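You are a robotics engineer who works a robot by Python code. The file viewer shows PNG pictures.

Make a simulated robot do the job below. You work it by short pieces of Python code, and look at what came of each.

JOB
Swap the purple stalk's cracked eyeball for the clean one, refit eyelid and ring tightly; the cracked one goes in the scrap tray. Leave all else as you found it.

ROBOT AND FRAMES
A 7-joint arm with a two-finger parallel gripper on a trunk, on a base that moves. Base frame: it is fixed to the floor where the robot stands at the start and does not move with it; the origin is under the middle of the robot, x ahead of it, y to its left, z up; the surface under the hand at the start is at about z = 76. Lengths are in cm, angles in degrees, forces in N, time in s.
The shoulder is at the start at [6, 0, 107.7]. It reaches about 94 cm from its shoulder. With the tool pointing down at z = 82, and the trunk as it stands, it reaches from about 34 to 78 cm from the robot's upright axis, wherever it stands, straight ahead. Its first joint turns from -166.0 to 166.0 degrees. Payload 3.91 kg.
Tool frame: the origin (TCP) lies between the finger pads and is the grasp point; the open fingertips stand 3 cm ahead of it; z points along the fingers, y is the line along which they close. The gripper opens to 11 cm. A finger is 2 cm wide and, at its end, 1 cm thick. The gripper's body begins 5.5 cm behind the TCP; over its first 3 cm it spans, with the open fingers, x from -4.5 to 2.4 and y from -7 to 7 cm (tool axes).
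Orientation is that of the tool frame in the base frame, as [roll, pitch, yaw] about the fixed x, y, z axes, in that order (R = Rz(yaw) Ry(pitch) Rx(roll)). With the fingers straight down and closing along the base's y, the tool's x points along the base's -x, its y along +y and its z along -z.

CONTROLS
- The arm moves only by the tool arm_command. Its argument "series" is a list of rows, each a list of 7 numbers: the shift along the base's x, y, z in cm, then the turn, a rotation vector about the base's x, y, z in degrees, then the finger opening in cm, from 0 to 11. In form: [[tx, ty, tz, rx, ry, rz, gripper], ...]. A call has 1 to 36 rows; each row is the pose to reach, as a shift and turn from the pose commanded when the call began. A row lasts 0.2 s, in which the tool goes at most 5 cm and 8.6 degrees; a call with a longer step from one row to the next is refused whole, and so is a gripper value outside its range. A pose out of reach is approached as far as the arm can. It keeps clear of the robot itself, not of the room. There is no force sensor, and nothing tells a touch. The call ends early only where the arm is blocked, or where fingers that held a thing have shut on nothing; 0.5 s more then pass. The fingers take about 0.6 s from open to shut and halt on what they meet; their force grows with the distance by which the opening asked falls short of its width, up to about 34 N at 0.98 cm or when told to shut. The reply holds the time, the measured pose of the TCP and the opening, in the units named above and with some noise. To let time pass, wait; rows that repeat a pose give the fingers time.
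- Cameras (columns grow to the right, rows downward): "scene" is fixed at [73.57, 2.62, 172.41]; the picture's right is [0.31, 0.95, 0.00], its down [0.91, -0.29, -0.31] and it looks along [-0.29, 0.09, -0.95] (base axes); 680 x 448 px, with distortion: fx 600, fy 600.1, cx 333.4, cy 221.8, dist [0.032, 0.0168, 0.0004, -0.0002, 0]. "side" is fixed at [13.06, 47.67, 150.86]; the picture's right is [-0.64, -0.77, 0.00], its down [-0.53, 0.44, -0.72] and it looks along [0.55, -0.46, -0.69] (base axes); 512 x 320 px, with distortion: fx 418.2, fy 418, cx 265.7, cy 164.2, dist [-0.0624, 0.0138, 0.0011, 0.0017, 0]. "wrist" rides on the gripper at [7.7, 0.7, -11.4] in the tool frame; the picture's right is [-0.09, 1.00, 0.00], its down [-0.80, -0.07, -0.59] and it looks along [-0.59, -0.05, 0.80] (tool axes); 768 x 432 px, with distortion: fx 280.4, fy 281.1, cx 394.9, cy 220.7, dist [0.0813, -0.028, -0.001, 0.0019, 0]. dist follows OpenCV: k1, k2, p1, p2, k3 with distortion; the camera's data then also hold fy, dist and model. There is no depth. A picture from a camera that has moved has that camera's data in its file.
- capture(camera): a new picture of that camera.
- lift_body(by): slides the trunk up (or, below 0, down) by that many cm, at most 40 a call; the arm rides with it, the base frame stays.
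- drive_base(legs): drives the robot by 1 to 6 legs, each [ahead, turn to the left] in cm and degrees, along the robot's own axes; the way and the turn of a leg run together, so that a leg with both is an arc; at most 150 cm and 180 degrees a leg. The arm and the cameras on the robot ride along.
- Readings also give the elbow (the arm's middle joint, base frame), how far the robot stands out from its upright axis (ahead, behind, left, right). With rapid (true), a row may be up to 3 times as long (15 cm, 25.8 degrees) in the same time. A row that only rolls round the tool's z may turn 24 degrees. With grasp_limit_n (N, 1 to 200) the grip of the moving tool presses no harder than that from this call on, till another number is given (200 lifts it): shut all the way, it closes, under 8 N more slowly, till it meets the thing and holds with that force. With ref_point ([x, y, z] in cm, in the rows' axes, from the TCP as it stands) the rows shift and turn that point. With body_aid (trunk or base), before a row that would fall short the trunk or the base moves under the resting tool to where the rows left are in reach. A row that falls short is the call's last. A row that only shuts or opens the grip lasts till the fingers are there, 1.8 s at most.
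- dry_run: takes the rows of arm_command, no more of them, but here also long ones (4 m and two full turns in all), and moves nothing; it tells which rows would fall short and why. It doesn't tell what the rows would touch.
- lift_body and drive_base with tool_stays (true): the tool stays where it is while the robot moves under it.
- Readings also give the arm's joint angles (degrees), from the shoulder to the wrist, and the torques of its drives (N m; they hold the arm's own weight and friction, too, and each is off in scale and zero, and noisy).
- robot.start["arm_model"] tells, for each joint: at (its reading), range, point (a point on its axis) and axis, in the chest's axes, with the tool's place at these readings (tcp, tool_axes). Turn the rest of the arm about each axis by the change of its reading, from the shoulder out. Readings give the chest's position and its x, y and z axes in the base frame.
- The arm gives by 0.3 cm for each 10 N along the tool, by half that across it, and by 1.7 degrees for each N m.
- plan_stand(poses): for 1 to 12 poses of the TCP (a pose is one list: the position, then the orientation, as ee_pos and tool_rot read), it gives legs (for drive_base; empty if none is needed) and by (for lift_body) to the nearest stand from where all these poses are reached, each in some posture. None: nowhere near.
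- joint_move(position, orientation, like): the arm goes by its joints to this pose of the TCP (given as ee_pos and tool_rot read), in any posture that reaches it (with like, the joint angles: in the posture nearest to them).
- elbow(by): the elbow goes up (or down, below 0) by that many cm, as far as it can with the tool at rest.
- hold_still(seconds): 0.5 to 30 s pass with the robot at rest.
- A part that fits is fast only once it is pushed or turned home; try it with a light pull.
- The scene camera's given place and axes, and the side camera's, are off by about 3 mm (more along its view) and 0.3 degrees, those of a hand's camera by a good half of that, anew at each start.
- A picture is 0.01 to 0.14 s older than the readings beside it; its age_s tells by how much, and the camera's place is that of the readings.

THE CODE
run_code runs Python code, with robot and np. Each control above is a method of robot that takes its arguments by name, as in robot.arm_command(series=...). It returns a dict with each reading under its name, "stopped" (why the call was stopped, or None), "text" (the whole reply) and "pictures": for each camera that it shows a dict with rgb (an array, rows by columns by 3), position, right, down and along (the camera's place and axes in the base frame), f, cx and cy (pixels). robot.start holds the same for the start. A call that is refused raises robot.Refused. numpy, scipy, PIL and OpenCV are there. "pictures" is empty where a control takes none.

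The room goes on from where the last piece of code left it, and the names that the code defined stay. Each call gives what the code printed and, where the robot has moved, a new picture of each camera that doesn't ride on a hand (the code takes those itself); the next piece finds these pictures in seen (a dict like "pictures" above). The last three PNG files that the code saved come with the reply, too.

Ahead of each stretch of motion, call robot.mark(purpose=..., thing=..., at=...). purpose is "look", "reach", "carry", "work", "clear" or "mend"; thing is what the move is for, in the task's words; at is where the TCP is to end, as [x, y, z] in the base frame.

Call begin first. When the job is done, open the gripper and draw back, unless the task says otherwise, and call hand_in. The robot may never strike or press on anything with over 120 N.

Request:
begin()

```text
The code runs in /workdir/runs/start0.
time: 0.0
ee_pos: [45.2, -15.38, 110.44]
tool_rot: [180.0, 0.0, -179.9]
finger_gap: 10.98
joint angles: [1.4, 9.6, -22.3, 110.0, 4.2, 61.1, -25.4]
joint torques: [-1.11, -11.65, -0.63, -7.9, 0.01, 0.08, 0.05]
elbow: [15.46, -1.62, 144.43]
trunk travel left (down, up): [-52.2, 8.8]
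robot x, y, heading: [-0.03, -0.03, 0.1]
stands out: [50.7, 25.0, 25.8, 25.8]
chest position: [0.12, 0.03, 107.63]
chest axes: [[1.0, 0.0, 0.0], [0.0, 1.0, 0.0], [0.0, 0.0, 1.0]]
at 0 s; pictures: scene, side
```

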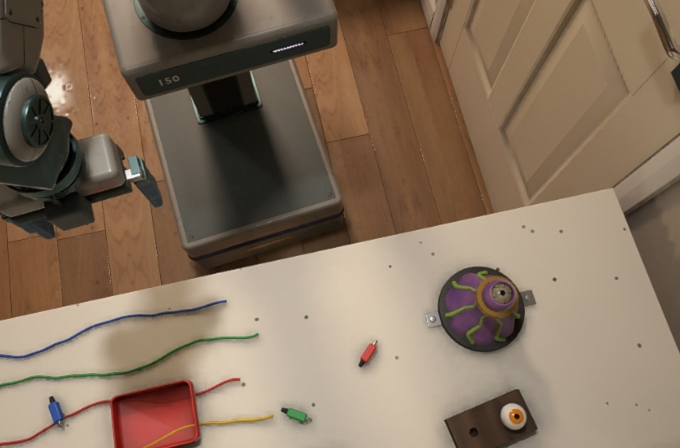

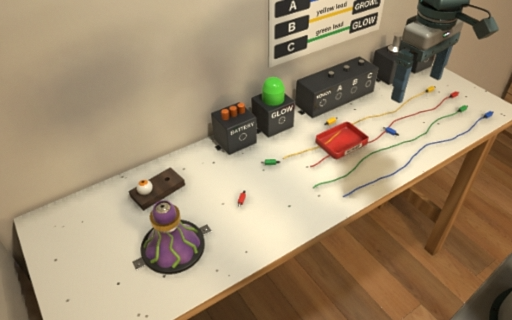

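```python
import numpy as np, cv2
from PIL import Image
print(robot.start.keys())
for k,v in robot.start.items():
    if k not in('pictures',): print(k, v)
P=robot.start['pictures']
for k,p in P.items():
    print(k,{a:b for a,b in p.items() if a!='rgb'})
def crop(p,box,s,name):
    im=Image.fromarray(p['rgb'] if isinstance(p,dict) else p).crop(box)
    im=im.resize((int(im.width*s),int(im.height*s)),Image.BICUBIC); im.save(name)
crop(P['scene'],(410,250,560,448),5,'a.png')
crop(P['side'],(110,155,230,285),7,'b.png')
w=robot.capture(camera='wrist')
print(w['text'])
crop(w['pictures']['wrist'],(0,0,768,432),1.5,'c.png')
```

```text
dict_keys(['stopped', 'text', 'time', 'ee_pos', 'tool_rot', 'finger_gap', 'joint angles', 'joint torques', 'elbow', 'trunk travel left (down, up)', 'robot x, y, heading', 'stands out', 'chest position', 'chest axes', 'pictures', 'arm_model'])
stopped None
text time: 0.0
ee_pos: [45.2, -15.38, 110.44]
tool_rot: [180.0, 0.0, -179.9]
finger_gap: 10.98
joint angles: [1.4, 9.6, -22.3, 110.0, 4.2, 61.1, -25.4]
joint torques: [-1.11, -11.65, -0.63, -7.9, 0.01, 0.08, 0.05]
elbow: [15.46, -1.62, 144.43]
trunk travel left (down, up): [-52.2, 8.8]
robot x, y, heading: [-0.03, -0.03, 0.1]
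stands out: [50.7, 25.0, 25.8, 25.8]
chest position: [0.12, 0.03, 107.63]
chest axes: [[1.0, 0.0, 0.0], [0.0, 1.0, 0.0], [0.0, 0.0, 1.0]]
time 0.0
ee_pos [45.2, -15.38, 110.44]
tool_rot [180.0, 0.0, -179.9]
finger_gap 10.98
joint angles [1.4, 9.6, -22.3, 110.0, 4.2, 61.1, -25.4]
joint torques [-1.11, -11.65, -0.63, -7.9, 0.01, 0.08, 0.05]
elbow [15.46, -1.62, 144.43]
trunk travel left (down, up) [-52.2, 8.8]
robot x, y, heading [-0.03, -0.03, 0.1]
stands out [50.7, 25.0, 25.8, 25.8]
chest position [0.12, 0.03, 107.63]
chest axes [[1.0, 0.0, 0.0], [0.0, 1.0, 0.0], [0.0, 0.0, 1.0]]
arm_model {'at': [1.37, 9.62, -22.26, 109.99, 4.15, 61.15, -25.36], 'range': [[-164.0, 164.0], [-84.0, 118.0], [-147.0, 147.0], [2.0, 147.0], [-164.0, 164.0], [-115.0, 115.0], [-172.0, 172.0]], 'point': [[6.0, 0.0, -15.99], [6.0, 0.0, 0.01], [7.9, -0.05, 11.25], [15.76, -1.67, 36.89], [26.39, -6.4, 34.79], [45.23, -15.33, 23.31], [45.23, -15.33, 16.31]], 'axis': [[0.0, 0.0, -1.0], [0.0239, 0.9997, 0.0], [0.1671, -0.004, 0.9859], [0.3955, 0.9163, -0.0633], [0.7916, -0.375, -0.4824], [0.4282, 0.9037, 0.0001], [0.0002, 0.0, -1.0]], 'slides': [False, False, False, False, False, False, False], 'tcp': [45.23, -15.33, 2.81], 'tool_axes': [[-1.0, 0.0, -0.0002], [0.0, 1.0, 0.0], [0.0002, 0.0, -1.0]]}
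scene {'position': array([ 73.57,   2.62, 172.41]), 'right': array([0.3064, 0.9519, 0.    ]), 'down': array([ 0.9065, -0.2918, -0.3051]), 'along': array([-0.2904,  0.0935, -0.9523]), 'f': 600.0, 'cx': 333.4, 'cy': 221.8, 'fy': 600.1, 'dist': array([ 0.032 ,  0.0168,  0.0004, -0.0002,  0.    ]), 'model': 'radial', 'age_s': 0.047}
wrist {'position': array([ 37.53, -14.58, 121.9 ]), 'right': array([ 0.0879,  0.9961, -0.0013]), 'down': array([ 0.801 , -0.0699,  0.5946]), 'along': array([ 0.5922, -0.0534, -0.804 ]), 'f': 280.4, 'cx': 394.9, 'cy': 220.7, 'fy': 281.1, 'dist': array([ 0.0813, -0.028 , -0.001 ,  0.0019,  0.    ]), 'model': 'radial', 'age_s': 0.028}
side {'position': array([ 13.06,  47.67, 150.86]), 'right': array([-0.6379, -0.7702,  0.    ]), 'down': array([-0.5344,  0.4426, -0.7201]), 'along': array([ 0.5546, -0.4593, -0.6939]), 'f': 418.2, 'cx': 265.7, 'cy': 164.2, 'fy': 418.0, 'dist': array([-0.0624,  0.0138,  0.0011,  0.0017,  0.    ]), 'model': 'radial', 'age_s': 0.036}
taken
at 0 s; pictures: a.png, b.png, c.png
```

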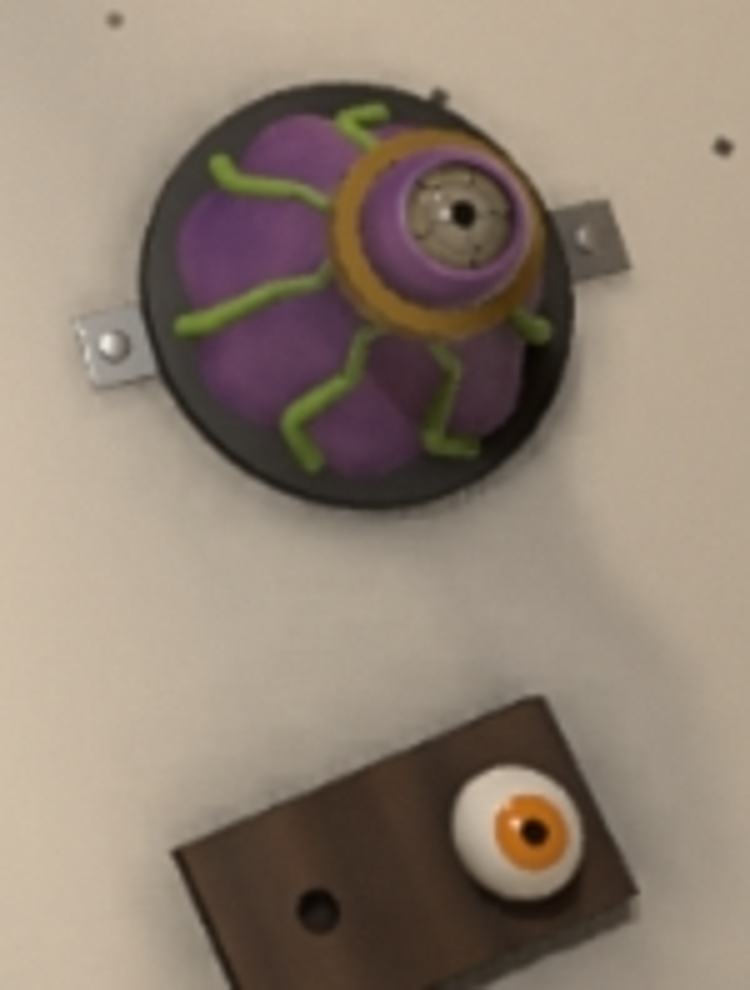

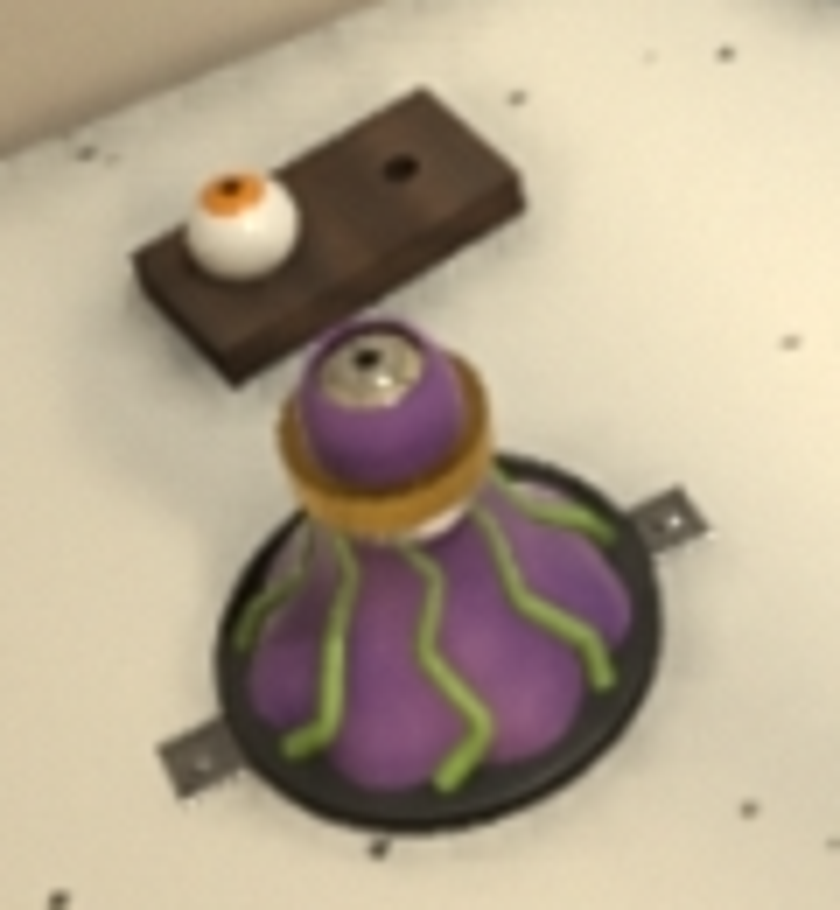

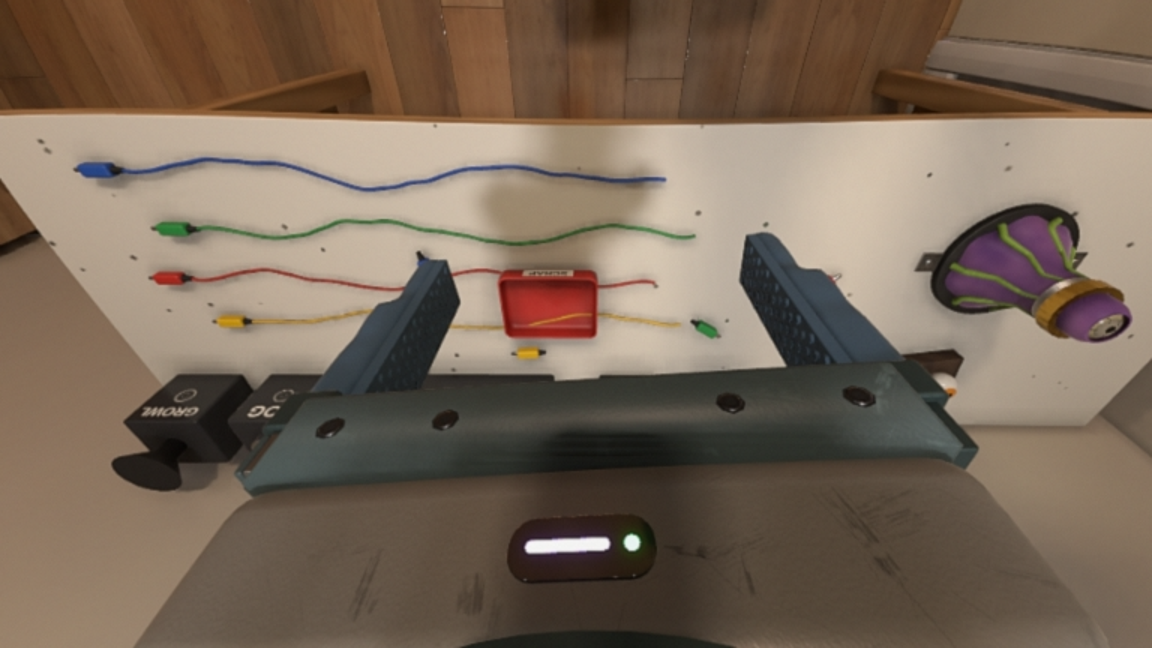

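```python
from scipy.spatial.transform import Rotation as Rot
def K(p): return np.array([[p['f'],0,p['cx']],[0,p.get('fy',p['f']),p['cy']],[0,0,1.]])
def Rm(p): return np.array([p['right'],p['down'],p['along']],float)
def ray(p,uv):
    n=cv2.undistortPointsIter(np.array([[uv]],float),K(p),np.array(p['dist'],float),None,None,(cv2.TERM_CRITERIA_COUNT|cv2.TERM_CRITERIA_EPS,100,1e-10))[0,0]
    d=Rm(p).T@np.array([n[0],n[1],1.]); return np.array(p['position'],float),d/np.linalg.norm(d)
def proj(p,X):
    X=np.atleast_2d(np.array(X,float)); c=(X-p['position'])@Rm(p).T
    return cv2.projectPoints(c,np.zeros(3),np.zeros(3),K(p),np.array(p['dist'],float))[0][:,0]
def onz(p,uv,z):
    o,d=ray(p,uv); return o+d*(z-o[2])/d[2]
def tri(*a):
    A=np.zeros((3,3));b=np.zeros(3);rs=[]
    for p,uv in a:
        o,d=ray(p,uv);M=np.eye(3)-np.outer(d,d);A+=M;b+=M@o;rs.append((o,M))
    X=np.linalg.solve(A,b); return X.round(2),[round(float(np.linalg.norm(M@(X-o))),2) for o,M in rs]
np.set_printoptions(suppress=True,precision=2)
S,D,W=P['scene'],P['side'],w['pictures']['wrist']
sa=lambda x,y:(410+x/5-.5,250+y/5-.5)
sb=lambda x,y:(110+x/7-.5,155+y/7-.5)
print('cracked pupil',tri((S,sa(461,213)),(D,sb(367,358))),tri((S,sa(461,213)),(D,sb(367,358)),(W,(1112/1.5-.5,329/1.5-.5))))
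print('clean pupil',tri((S,sa(534,831)),(D,sb(231,186))))
print('hole',tri((S,sa(318,910)),(D,sb(400,168))))
print('screwL',tri((S,sa(114,345)),(D,sb(673,520))))
print('screwR',tri((S,sa(588,238)),(D,sb(203,765))))
print('block corner',tri((S,sa(541,696)),(D,sb(229,356))))
print('block corner',tri((S,sa(180,852)),(D,sb(520,174))))
print('spot',tri((S,sa(722,147)),(D,sb(58,902))))
print('spot',tri((S,sa(114,20)),(D,sb(749,809))))
crop(W,(600,120,768,290),6,'a.png')
crop(D,(200,0,460,200),4.5,'b.png')
crop(S,(0,280,340,448),3.5,'c.png')
```

```text
cracked pupil (array([65.4 , 29.87, 90.09]), [0.13, 0.13]) (array([65.44, 29.84, 89.61]), [0.17, 0.36, 0.31])
clean pupil (array([81.6 , 27.41, 82.19]), [0.05, 0.05])
hole (array([82.03, 21.47, 78.79]), [0.06, 0.06])
screwL (array([64.64, 22.01, 77.11]), [0.06, 0.06])
screwR (array([66.04, 37.7 , 76.95]), [0.09, 0.09])
block corner (array([78.42, 30.08, 78.55]), [0.03, 0.03])
block corner (array([79.35, 18.28, 78.52]), [0.09, 0.09])
spot (array([64.61, 43.05, 76.86]), [0.11, 0.11])
spot (array([54.69, 25.95, 76.78]), [0.17, 0.17])
at 0 s; pictures: a.png, b.png, c.png
```

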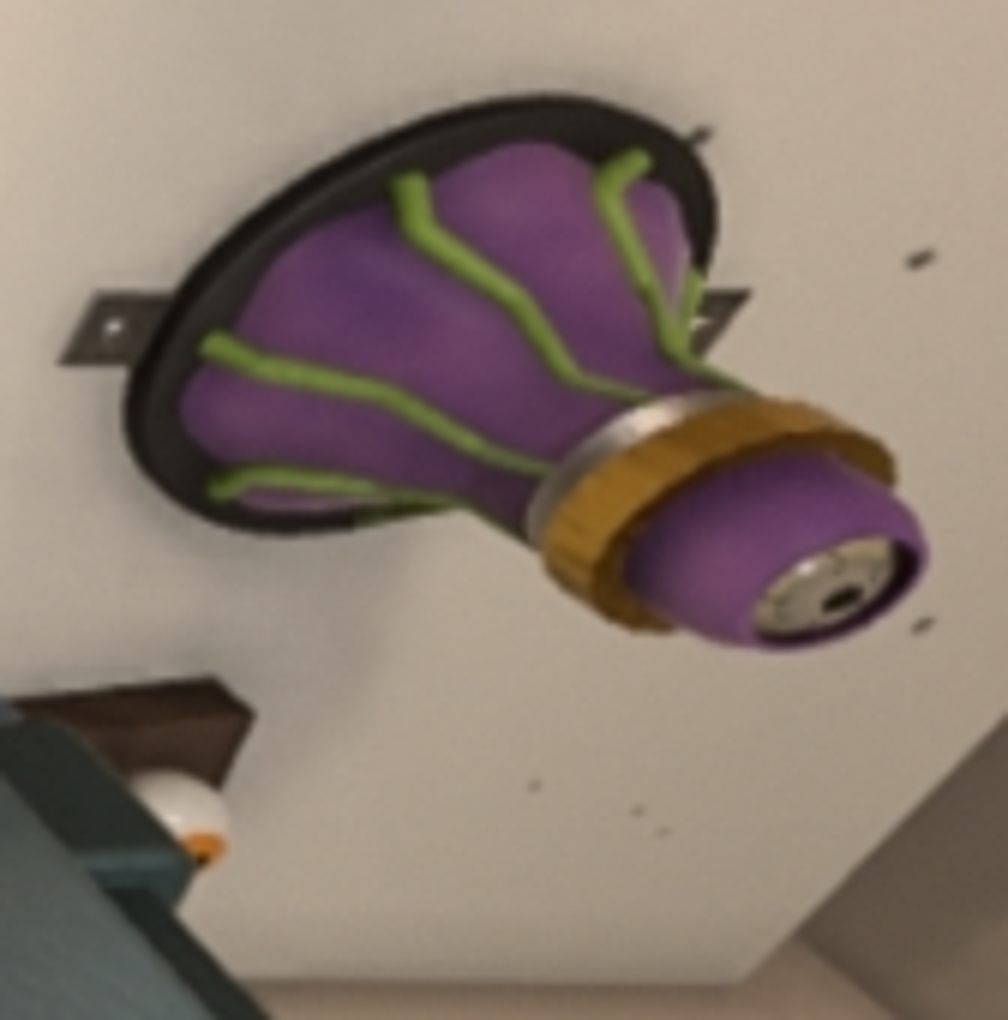

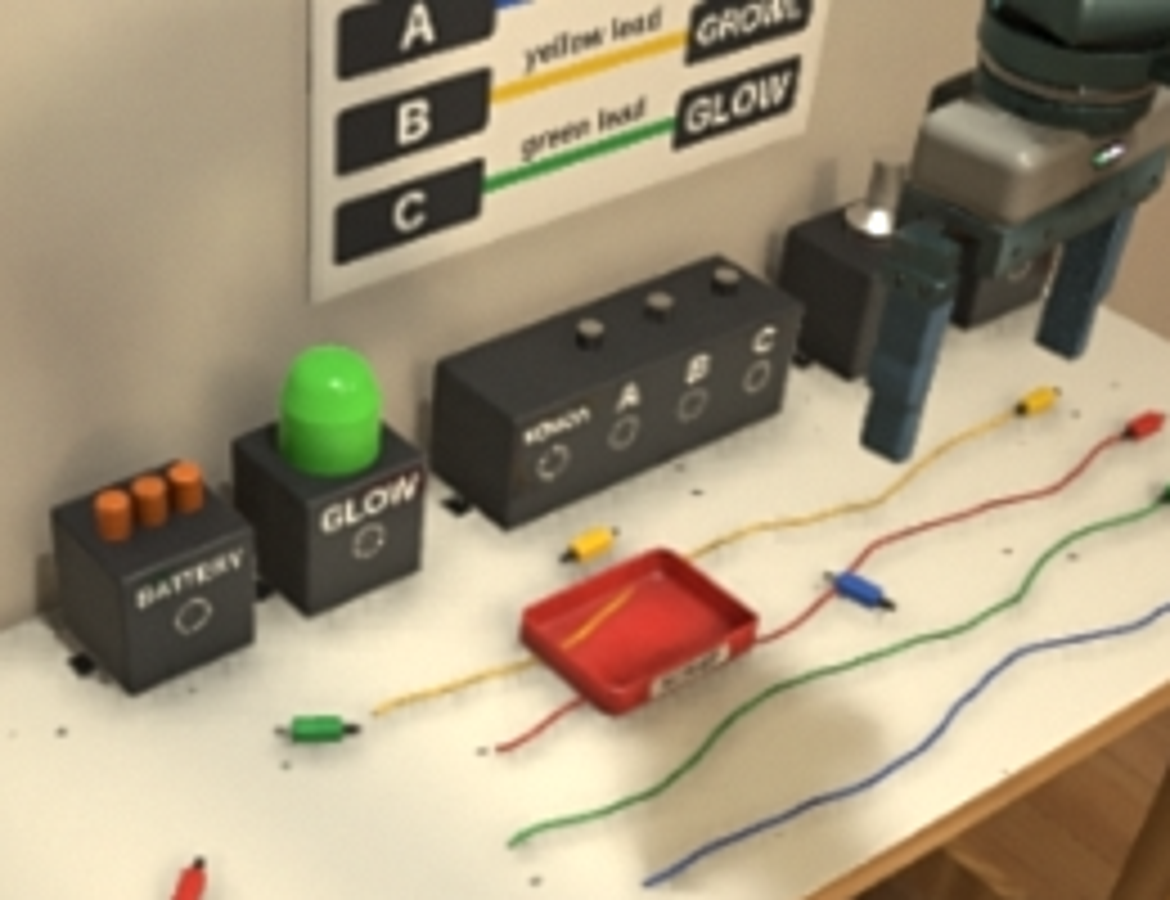

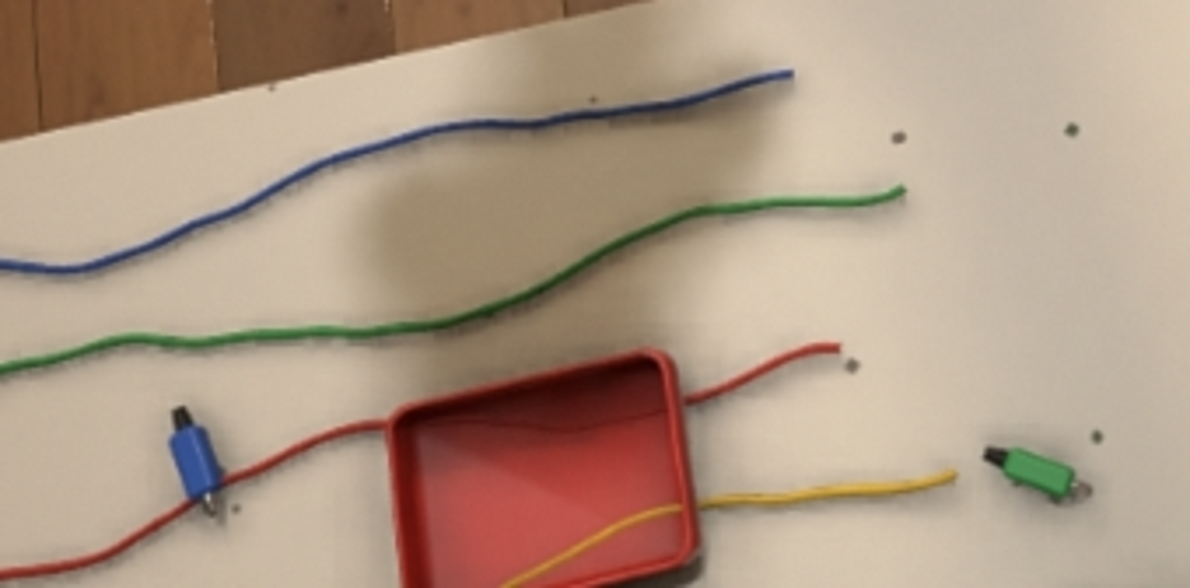

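```python
for uv in [(0,319),(240,268),(450,222),(612,189),(680,385)]: print('edge',onz(S,uv,76.5))
for uv in [(188,250),(341,206),(200,268),(345,225)]: print('base',onz(S,uv,30),onz(S,uv,20),onz(S,uv,5))
sc=lambda x,y:(x/3.5-.5,280+y/3.5-.5)
sd=lambda x,y:(200+x/4.5-.5,y/4.5-.5)
print('tray',tri((S,sc(392,410)),(D,sd(758,620))),tri((S,sc(665,350)),(D,sd(610,688))),tri((S,sc(695,558)),(D,sd(522,612))))
print('red plug',onz(S,(368,353),77),'green plug',onz(S,(296,415),77))
print(robot.plan_stand(poses=[[65.4,29.85,89,180,0,180],[65.4,29.85,100,180,0,180],[81.6,27.4,82,180,0,180],[81.6,27.4,97,180,0,180],[68,-17,82,180,0,180]]))
```

```text
edge [ 43.52 -42.93  76.5 ]
edge [47.19 -4.94 76.5 ]
edge [50.34 30.63 76.5 ]
edge [53.23 58.8  76.5 ]
edge [85.32 54.29 76.5 ]
base [ 26.13 -19.53  30.  ] [ 22.8  -21.09  20.  ] [ 17.8  -23.42   5.  ]
base [26.76 19.7  30.  ] [23.47 20.9  20.  ] [18.54 22.7   5.  ]
base [ 31.43 -17.83  30.  ] [ 28.47 -19.27  20.  ] [ 24.03 -21.42   5.  ]
base [31.82 19.09 30.  ] [28.89 20.25 20.  ] [24.49 21.99  5.  ]
tray (array([ 61.06, -27.75,  78.93]), [0.21, 0.21]) (array([ 62.27, -16.2 ,  79.3 ]), [0.16, 0.16]) (array([ 70.61, -17.19,  78.93]), [0.05, 0.05])
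red plug [66.55 10.54 77.  ] green plug [71.87 -2.75 77.  ]
{'stopped': None, 'text': 'legs: [[0.0, 18.4], [23.72, 0.0], [0.0, -18.4]]\nby: 0.0', 'legs': [[0.0, 18.4], [23.72, 0.0], [0.0, -18.4]], 'by': 0.0, 'pictures': {}}
at 0 s; pictures: scene, side
```

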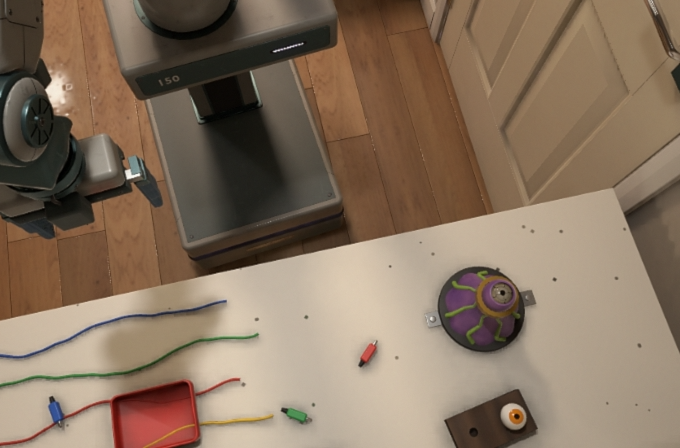

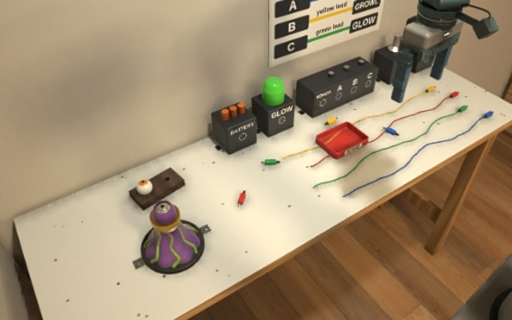

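```python
LOG=[]  # wrist pictures with readings
LOG.append(dict(p=W,r=robot.start,tag='start'))
robot.mark(purpose='reach',thing='ring on the purple stalk',at=[63.2,-15.4,110.4])
r=robot.drive_base(legs=[[18,0]])
print(r['text'])
def cap(cam,n=1):
    ps=[robot.capture(camera=cam)['pictures'][cam] for i in range(n)]
    p=dict(ps[0]); p['rgb']=np.mean([q['rgb'].astype(float) for q in ps],0).round().astype(np.uint8)
    for k in('position','right','down','along'): p[k]=np.mean([q[k] for q in ps],0)
    return p
W1=cap('wrist',3); LOG.append(dict(p=W1,r=r,tag='driven'))
print({a:b for a,b in W1.items() if a!='rgb'})
crop(W1,(0,0,768,432),2,'a.png')
```

```text
time: 1.8
ee_pos: [63.22, -15.39, 110.43]
tool_rot: [180.0, 0.0, 180.0]
finger_gap: 10.98
joint angles: [1.4, 9.6, -22.3, 110.0, 4.2, 61.1, -25.4]
joint torques: [-1.2, -11.79, -0.78, -8.0, 0.08, 0.12, 0.04]
elbow: [33.9, -1.76, 144.68]
trunk travel left (down, up): [-52.2, 8.8]
robot x, y, heading: [18.54, 0.03, -0.7]
stands out: [50.7, 25.0, 25.8, 25.8]
chest position: [17.97, -0.0, 107.71]
chest axes: [[1.0, -0.002, -0.0003], [0.002, 1.0, 0.0], [0.0003, 0.0, 1.0]]
{'position': array([ 55.53, -14.58, 121.99]), 'right': array([ 0.09,  1.  , -0.  ]), 'down': array([ 0.8 , -0.07,  0.6 ]), 'along': array([ 0.59, -0.06, -0.8 ]), 'f': 280.4, 'cx': 394.9, 'cy': 220.7, 'fy': 281.1, 'dist': array([ 0.08, -0.03, -0.  ,  0.  ,  0.  ]), 'model': 'radial', 'age_s': 0.047}
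at 2 s; pictures: scene, side, a.png
```

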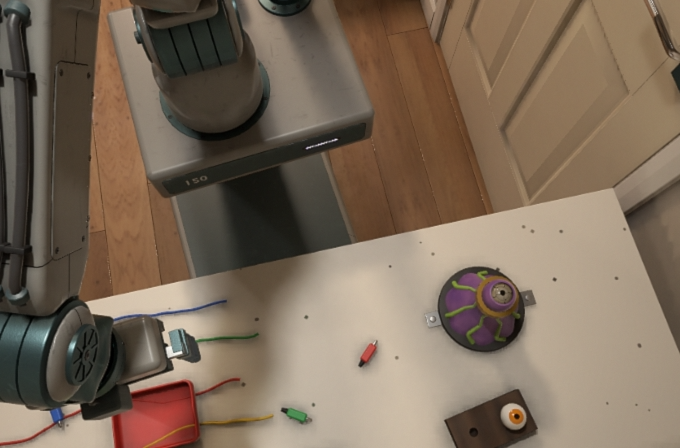

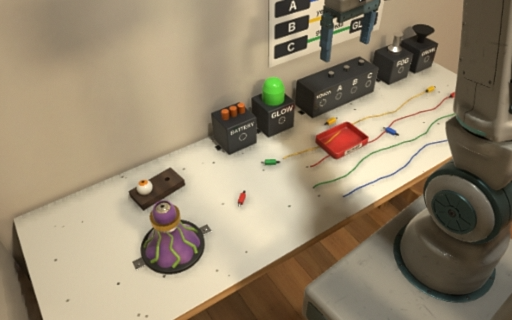

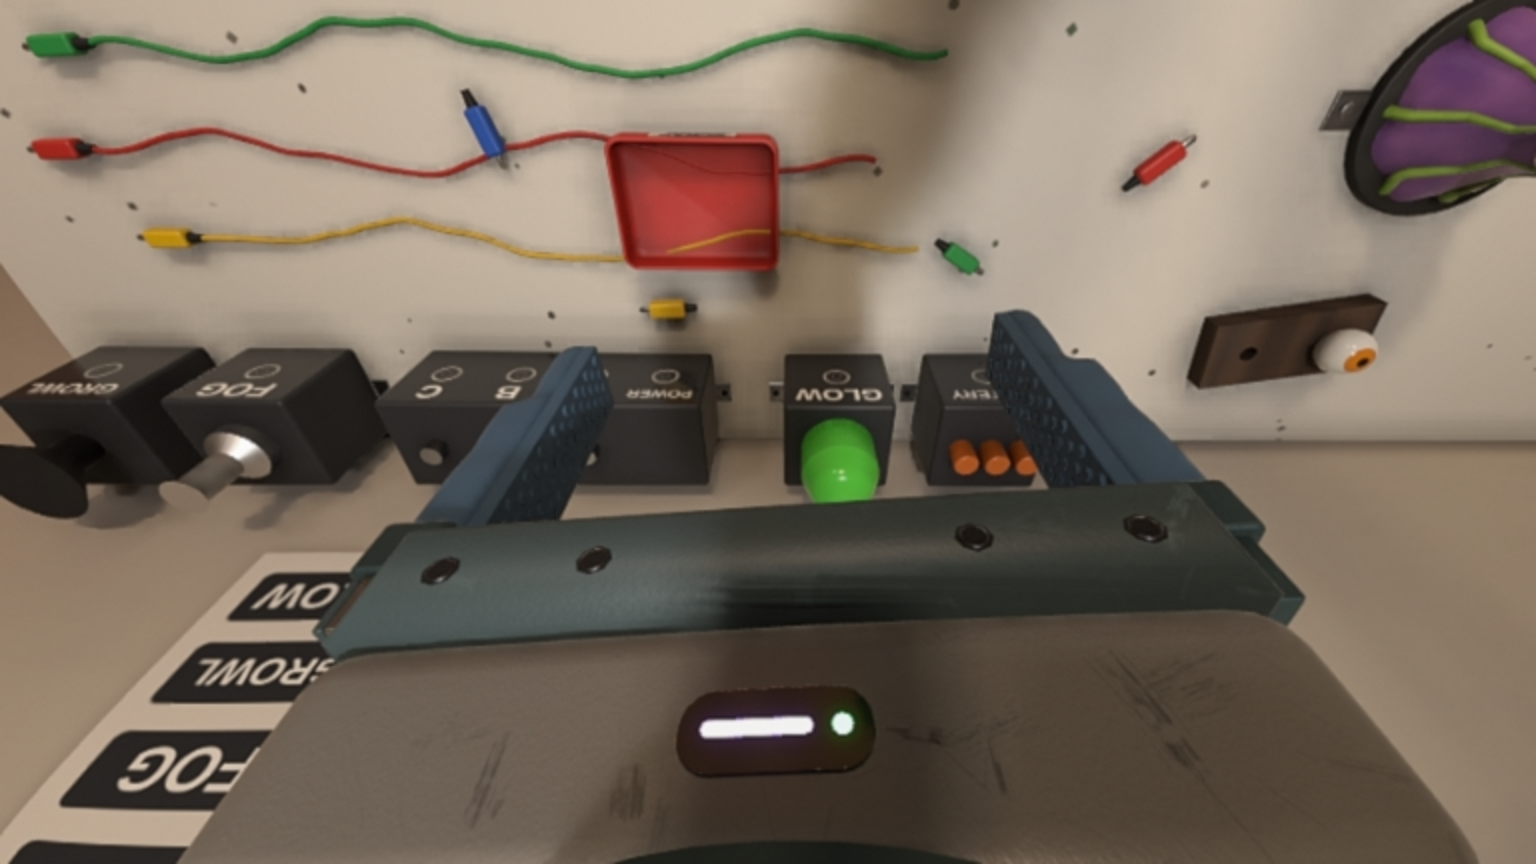

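```python
np.set_printoptions(suppress=True,precision=3,linewidth=160)
CMD=np.array([63.22,-15.39,110.43,180.,11.])  # x,y,z,yaw(unwrapped),grip as commanded
def short(r): 
    print('t',r['time'],'pos',r['ee_pos'],'rot',r['tool_rot'],'gap',r['finger_gap'],'\n  q',r['joint angles'],'tau',r['joint torques'],'stop',r['stopped'],'\n  CMD',CMD)
def path(wps,v=4.0,w=8.0,blend=0.0,ramp=3,nmin=2):
    pts=[CMD.copy()]+[np.array(a,float) for a in wps]
    # time per segment in rows
    T=[max(np.linalg.norm(b[:3]-a[:3])/(v[i] if np.ndim(v) else v),abs(b[3]-a[3])/w,abs(b[4]-a[4])/4,1e-3) for i,(a,b) in enumerate(zip(pts[:-1],pts[1:]))]
    t=np.r_[0,np.cumsum(T)]; pts=np.array(pts)
    n=max(nmin,int(np.ceil(t[-1]+ramp))); sc=(n-ramp)/t[-1] if n>ramp else 1
    t=t*sc
    out=[]
    for i in range(1,n+1):
        s=np.linspace(i-ramp,i,41)
        out.append([np.interp(s,t,pts[:,k]).mean() for k in range(5)])
    out=np.array(out); out[-1]=pts[-1]
    return out
def rows(A): return [[*(a[:3]-CMD[:3]).round(4).tolist(),0,0,round(float(a[3]-CMD[3]),3),float(np.clip(round(a[4],3),0,11))] for a in A]
def run(A,**kw):
    global CMD,r
    r=robot.arm_command(series=rows(A),**kw); CMD=np.array(A[-1],float); short(r); return r
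def go(*wps,v=4.0,w=8.0,ramp=3,**kw): return run(path(wps,v,w,ramp=ramp),**kw)
def grip(g,**kw):
    a=CMD.copy(); a[4]=g; return run(np.array([a]),**kw)
def shot(tag,n=3):
    p=cap('wrist',n); LOG.append(dict(p=p,r=r,tag=tag,cmd=CMD.copy())); return p
A=path([[65.4,29.85,98,62,9]])
print(len(A)); print(robot.dry_run(series=rows(A))['text'])
robot.mark(purpose='reach',thing='ring',at=[65.4,29.85,89.3])
run(A)
W2=shot('above')
crop(W2,(0,0,768,432),2,'a.png')
```

```text
18
every row is in reach
t 5.8 pos [65.39, 29.78, 98.17] rot [-179.9, 0.1, 62.2] gap 9.03 
  q [-50.3, 31.2, -19.1, 101.2, 12.9, 49.9, 143.2] tau [-0.89, -18.74, -1.25, -6.88, 0.15, 0.0, 0.02] stop None 
  CMD [65.4  29.85 98.   62.    9.  ]
at 6 s; pictures: scene, side, a.png
```

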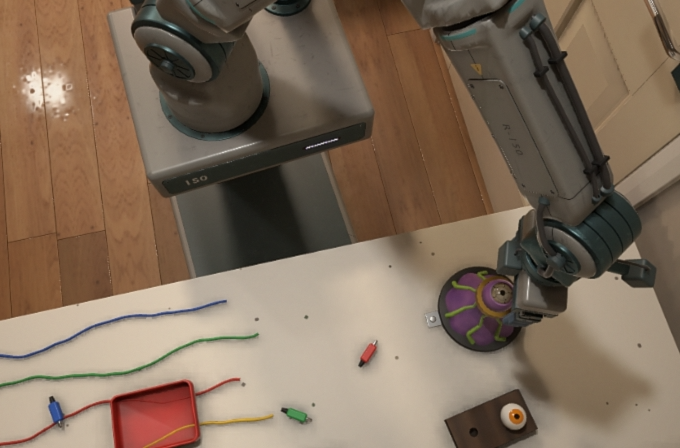

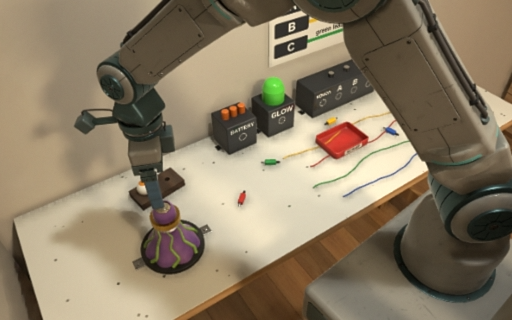

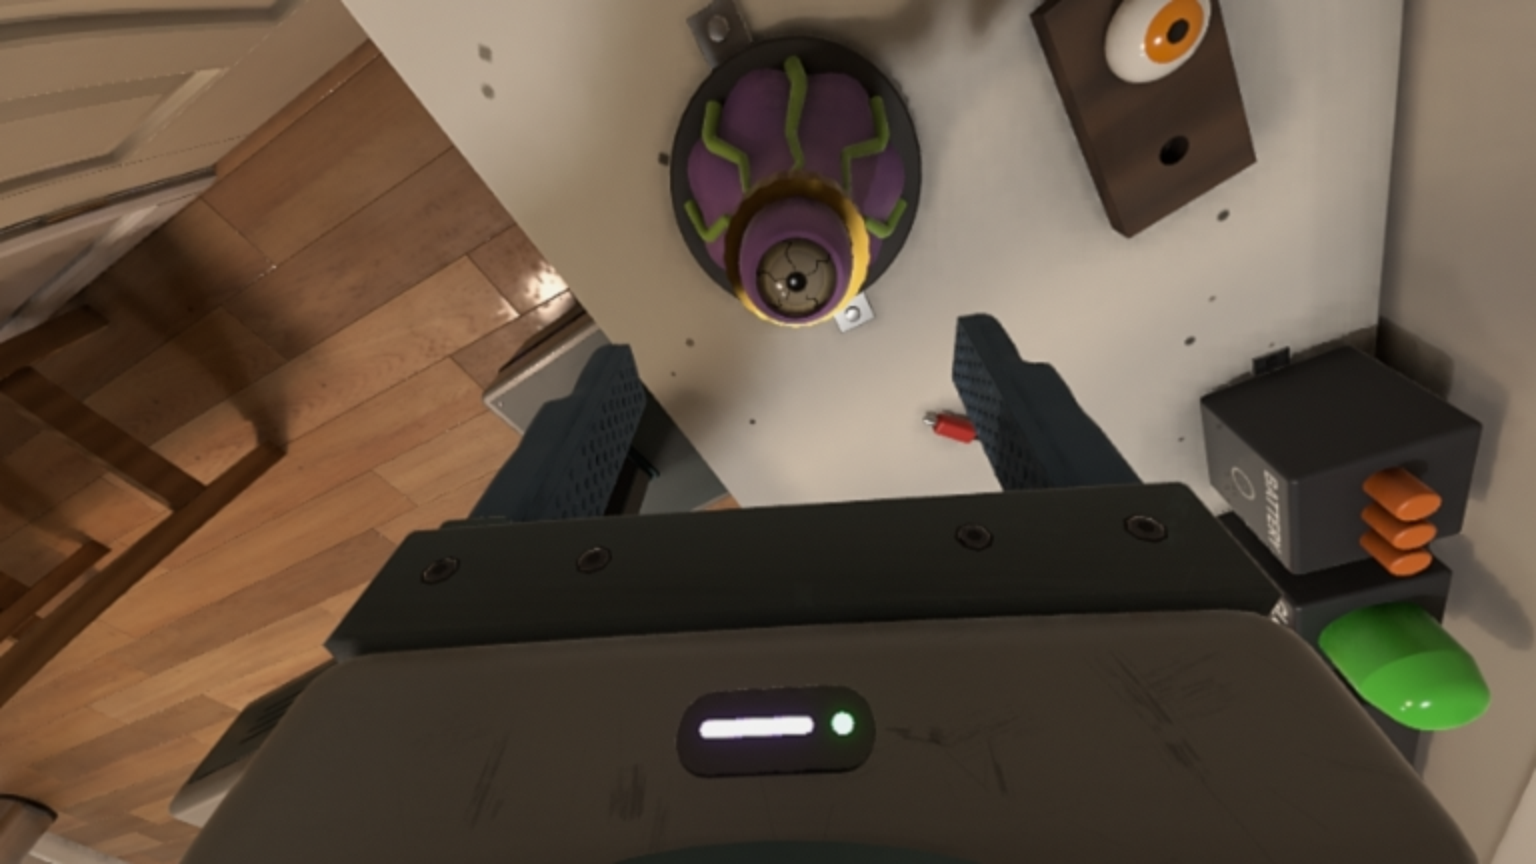

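```python
from scipy.optimize import least_squares
from scipy import ndimage as ni
def blobs(p,maxa=60):
    g=p['rgb'].astype(float).mean(2); bg=cv2.medianBlur(g.astype(np.uint8),15).astype(float)
    d=(bg-cv2.GaussianBlur(g,(0,0),0.6))/np.maximum(bg,1)
    L,n=ni.label((d>0.12)&(bg>80)); out=[]
    for i,s in enumerate(ni.find_objects(L)):
        m=L==i+1; a=m.sum()
        h=s[0].stop-s[0].start; ww=s[1].stop-s[1].start
        if a<2 or a>maxa or max(h,ww)>10: continue
        ring=ni.binary_dilation(m,iterations=4)&~ni.binary_dilation(m,iterations=2)
        if g[ring].std()/g[ring].mean()>0.06: continue
        m2=ni.binary_dilation(m); y,x=np.nonzero(m2); wt=np.clip(d[m2],0,None)
        out.append([(x*wt).sum()/wt.sum(),(y*wt).sum()/wt.sum()])
    return np.array(out)
def darkc(p,uv,rad):
    g=p['rgb'].astype(float)[...,0]; uv=np.array(uv,float)
    for it in range(4):
        yy,xx=np.mgrid[:g.shape[0],:g.shape[1]]; m=(xx-uv[0])**2+(yy-uv[1])**2<=rad**2
        v=g[m]; wt=np.clip((np.percentile(v,80)+v.min())/2+10-v,0,20); uv=np.array([(xx[m]*wt).sum(),(yy[m]*wt).sum()])/wt.sum()
    return uv
S2=cap('scene',3); D2=cap('side',3)
views=[('scene',S),('side',D),('wrist',W),('wrist',W1),('wrist',W2)]
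B=[blobs(p) for c,p in views]
pts=[];obs=[]
for vi in range(len(views)):
    for uv in B[vi]:
        X=onz(views[vi][1],uv,76.5)
        if not(47+0.1*X[1]+0.5<X[0]<90 and -60<X[1]<54): continue
        dd=[np.linalg.norm(X-q) for q in pts]
        if dd and min(dd)<1.0: obs.append((vi,int(np.argmin(dd)),uv))
        else: pts.append(X); obs.append((vi,len(pts)-1,uv))
cnt=np.bincount([o[1] for o in obs])
keep=[i for i in range(len(pts)) if cnt[i]>=2]
obs=[(v,keep.index(i),uv) for v,i,uv in obs if i in keep]; pts=[pts[i] for i in keep]; nT=len(pts)
print(nT,len(obs),np.bincount([o[0] for o in obs]))
h=lambda x,y:(x/2-.5,y/2-.5)
extra={'cr':{0:darkc(S,sa(461,213),4),1:darkc(D,sb(367,358),3),2:(600+841/6-.5,120+599/6-.5),4:h(796.5,281.5)},
 'cl':{0:darkc(S,sa(534,831),4),1:darkc(D,sb(231,186),3),3:h(1363,361),4:darkc(W2,h(1178,31),8)},
 'hole':{0:sa(318,910),1:sb(400,168),3:h(1248,353.5),4:h(1174.5,150.5)},
 'sL':{0:sa(114,345),4:h(852.5,314),3:h(1347,109)},'sR':{0:sa(588,238),1:sb(203,765),4:h(717,27)}}
names={}
for k,d in extra.items():
    pts.append(tri(*[(views[v][1],uv) for v,uv in d.items()])[0]); names[k]=len(pts)-1
    for v,uv in d.items(): obs.append((v,len(pts)-1,np.array(uv,float)))
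def corr(p,c):
    q=dict(p); R=Rm(p); u,_,vt=np.linalg.svd(R); R=u@vt
    q['position']=p['position']+R.T@c[:3]; R2=Rot.from_rotvec(np.radians(c[3:])).as_matrix()@R
    q['right'],q['down'],q['along']=R2; return q
ci={'scene':0,'side':1,'wrist':2}
def BA():
    nv=len(views)
    def res(x):
        C=x[:18].reshape(3,6); zt=x[18]; V=x[19:19+6*nv].reshape(nv,6); X=x[19+6*nv:].reshape(-1,3); o=[]
        for vi,(c,p) in enumerate(views):
            ob=[a for a in obs if a[0]==vi]
            o.append(((proj(corr(p,C[ci[c]]+V[vi]),X[[a[1] for a in ob]])-np.array([a[2] for a in ob]))/0.35).ravel())
        o.append((X[:nT,2]-zt)/0.03)
        o.append((C/np.array([[.25,.25,.4,.25,.25,.25]]*2+[[.14,.14,.22,.15,.15,.15]])).ravel())
        o.append((V/np.array([.03,.03,.03,.04,.04,.04])).ravel())
        return np.concatenate(o)
    s=least_squares(res,np.r_[np.zeros(18),76.5,np.zeros(6*nv),np.ravel(pts)],loss='soft_l1',f_scale=1.5)
    x=s.x; sd=np.sqrt(np.diag(np.linalg.inv(s.jac.T@s.jac)))
    print('C',x[:18].reshape(3,6),'zt',x[18],sd[18],'rms',np.sqrt(np.median(s.fun[:2*len(obs)]**2))*.35,np.abs(s.fun[:2*len(obs)]).max()*.35)
    X=x[19+6*nv:].reshape(-1,3); SD=sd[19+6*nv:].reshape(-1,3)
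    for k,i in names.items(): print(k,X[i],SD[i])
    return x[:18].reshape(3,6),x[18],X,x[19:19+6*nv].reshape(nv,6)
C,zt,XX,V=BA()
```

```text
18 52 [13 14  9  9  7]
C [[ 0.008  0.137  0.333  0.129 -0.093 -0.13 ]
 [ 0.072  0.166 -0.145  0.076  0.016  0.131]
 [-0.111  0.005 -0.254  0.166  0.027  0.008]] zt 75.9536846737696 0.1989867048139193 rms 0.06303825290482398 0.3817661249678679
cr [65.668 29.967 89.321] [0.06  0.074 0.188]
cl [81.948 27.48  81.333] [0.06  0.07  0.198]
hole [82.376 21.48  77.969] [0.057 0.061 0.204]
sL [64.876 22.078 76.32 ] [0.056 0.064 0.206]
sR [66.348 37.914 75.97 ] [0.072 0.094 0.233]
at 6 s; pictures: none, as the robot has not moved
```

```python
from PIL import ImageDraw
def cc(p,c='wrist'): return corr(p,C[ci[c]])
def circ(c,rad,z,n=60):
    a=np.linspace(0,2*np.pi,n,endpoint=False); return np.c_[c[0]+rad*np.cos(a),c[1]+rad*np.sin(a),np.full(n,z)]
def over(p,ctr,half,sets=(),size=640,gamma=1.0):
    uv=proj(p,ctr)[0] if len(ctr)==3 else np.array(ctr); x0,y0=int(round(uv[0]-half)),int(round(uv[1]-half)); s=size/(2*half)
    rgb=(255*(p['rgb']/255.)**gamma).astype(np.uint8)
    im=Image.fromarray(rgb).crop((x0,y0,x0+2*half,y0+2*half)).resize((size,size),Image.BICUBIC); d=ImageDraw.Draw(im)
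    cols=['red','cyan','lime','white','blue','magenta','yellow']
    for k,X in enumerate(sets):
        for u,v in proj(p,X):
            u=(u+.5-x0)*s; v=(v+.5-y0)*s; d.ellipse([u-1,v-1,u+1,v+1],fill=cols[k%7])
    print('crop origin',x0,y0,'scale',s)
    return im
def tile(ims,name,nc=2):
    w_,h_=ims[0].size; nr=(len(ims)+nc-1)//nc; T=Image.new('RGB',(w_*min(nc,len(ims)),h_*nr))
    for i,m in enumerate(ims): T.paste(m,(w_*(i%nc),h_*(i//nc)))
    T.save(name)
AX=np.array([65.66,29.97])
sets=[circ(AX,3.0,86.6),circ(AX,3.0,85.4),circ(AX,1.5,89.4),circ(AX,2.25,86.6)]
c3=[*AX,87]
tile([over(cc(S,'scene'),c3,32,sets),over(cc(D,'side'),c3,26,sets),over(cc(W),c3,44,sets),over(cc(W2),c3,52,sets,gamma=.7)],'a.png')
```

```text
crop origin 466 264 scale 10.0
crop origin 138 188 scale 12.307692307692308
crop origin 680 166 scale 7.2727272727272725
crop origin 346 77 scale 6.153846153846154
at 6 s; pictures: a.png
```

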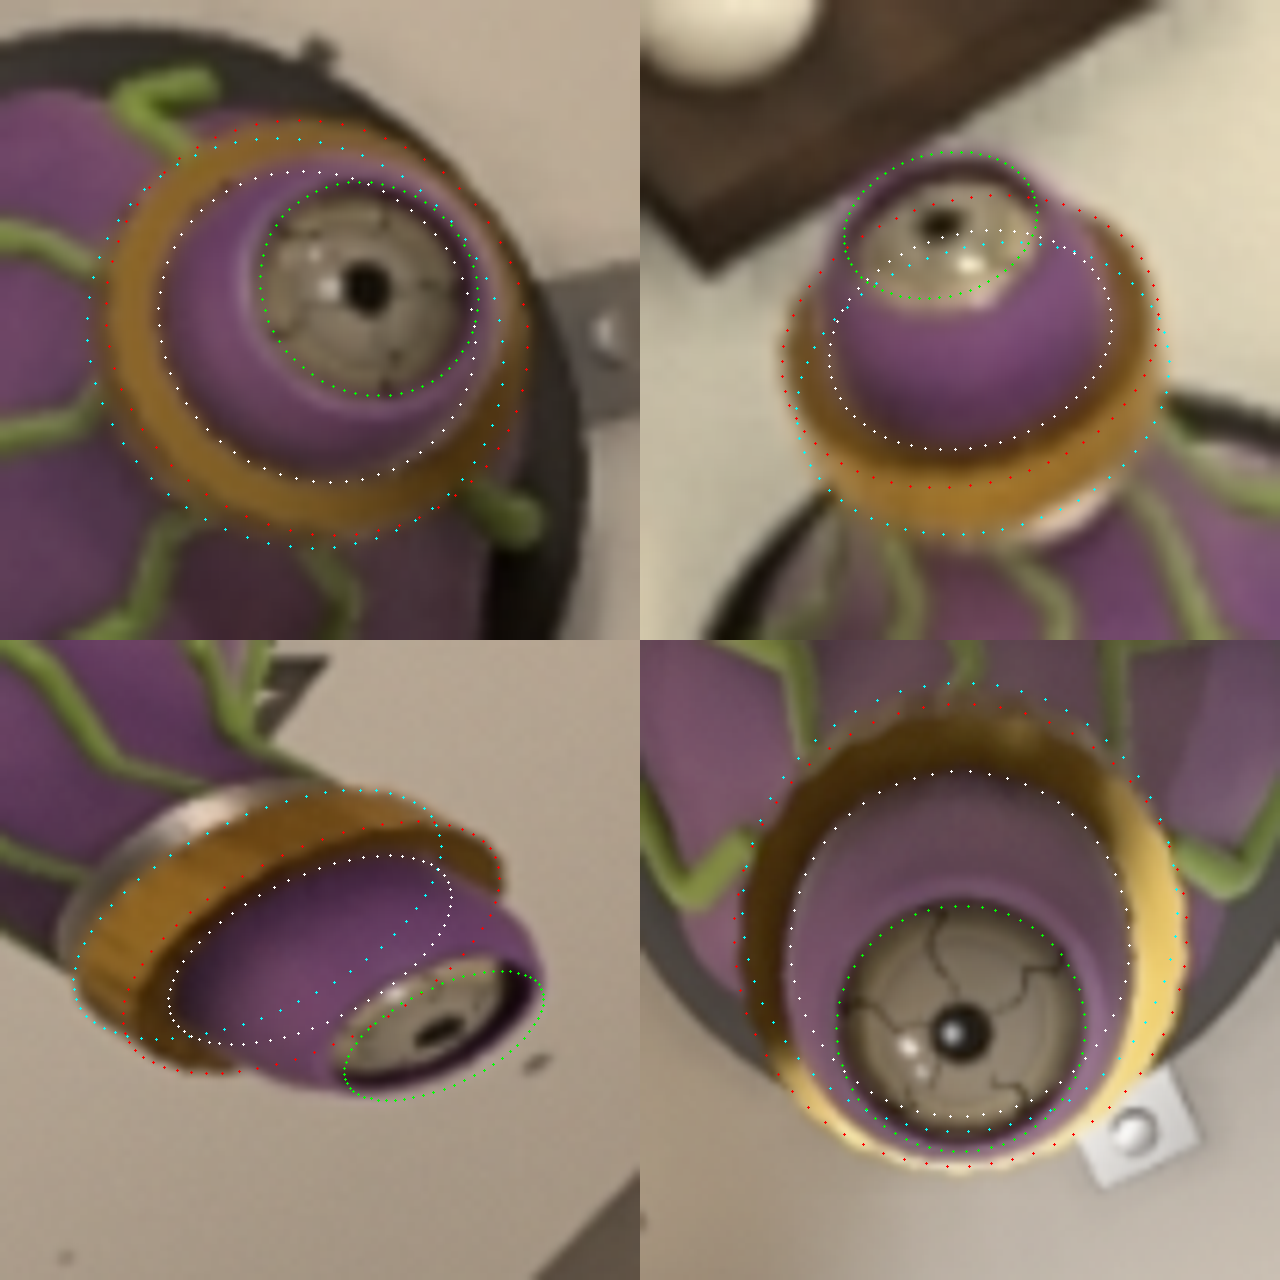

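```python
robot.mark(purpose='reach',thing='ring',at=[65.66,29.97,88.3])
go([65.66,29.97,93,48,8],[65.66,29.97,88.3,48,8],v=[3,2])
W3=shot('around ring')
def tool(p):
    # TCP pose from the (averaged) wrist camera data
    R=Rm(p).T@RCT; return p['position']-R@PCT,R
Rs=[];Ps=[]
for e in LOG:
    Rt=Rot.from_euler('xyz',e['r']['tool_rot'],degrees=True).as_matrix()
    Rs.append(Rm(e['p'])@Rt); Ps.append(Rt.T@(e['p']['position']-e['r']['ee_pos']))
print(np.array(Ps)); RCT=Rot.from_matrix(Rs).mean().as_matrix(); PCT=np.mean(Ps,0)
print(r['pictures'].keys())
for k,p in r['pictures'].items():
    if k=='wrist':
        Rt=Rot.from_euler('xyz',r['tool_rot'],degrees=True).as_matrix(); print(Rt.T@(p['position']-r['ee_pos']))
def fing(p,g):
    t,R=tool(p); L=[]
    for s in(-1,1):
        for x in np.linspace(-1,1,11): L.append([x,s*g/2,3])
        for z in np.linspace(0,3,13): L+=[[-1,s*g/2,z],[1,s*g/2,z]]
    return np.array(L)@R.T+t
sets=[circ(AX,2.95,86.6),circ(AX,2.95,85.3),circ(AX,1.5,89.1),circ(AX,2.25,86.6),fing(W3,8)]
over(cc(W3),c3,130,sets,size=1170,gamma=.7).save('a.png')
```

```text
t 7.6 pos [65.76, 29.96, 88.38] rot [179.6, 0.1, 47.7] gap 7.92 
  q [-50.4, 41.4, -19.3, 103.1, 19.9, 38.9, 152.0] tau [-0.77, -19.97, -1.99, -6.22, 0.16, -0.04, 0.0] stop None 
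  CMD [65.66 29.97 88.3  48.    8.  ]
[[  7.669   0.813 -11.46 ]
 [  7.69    0.81  -11.56 ]
 [  7.875   0.781 -11.385]
 [  7.763   0.61  -11.47 ]]
dict_keys([])
crop origin 267 65 scale 4.5
at 8 s; pictures: scene, side, a.png
```

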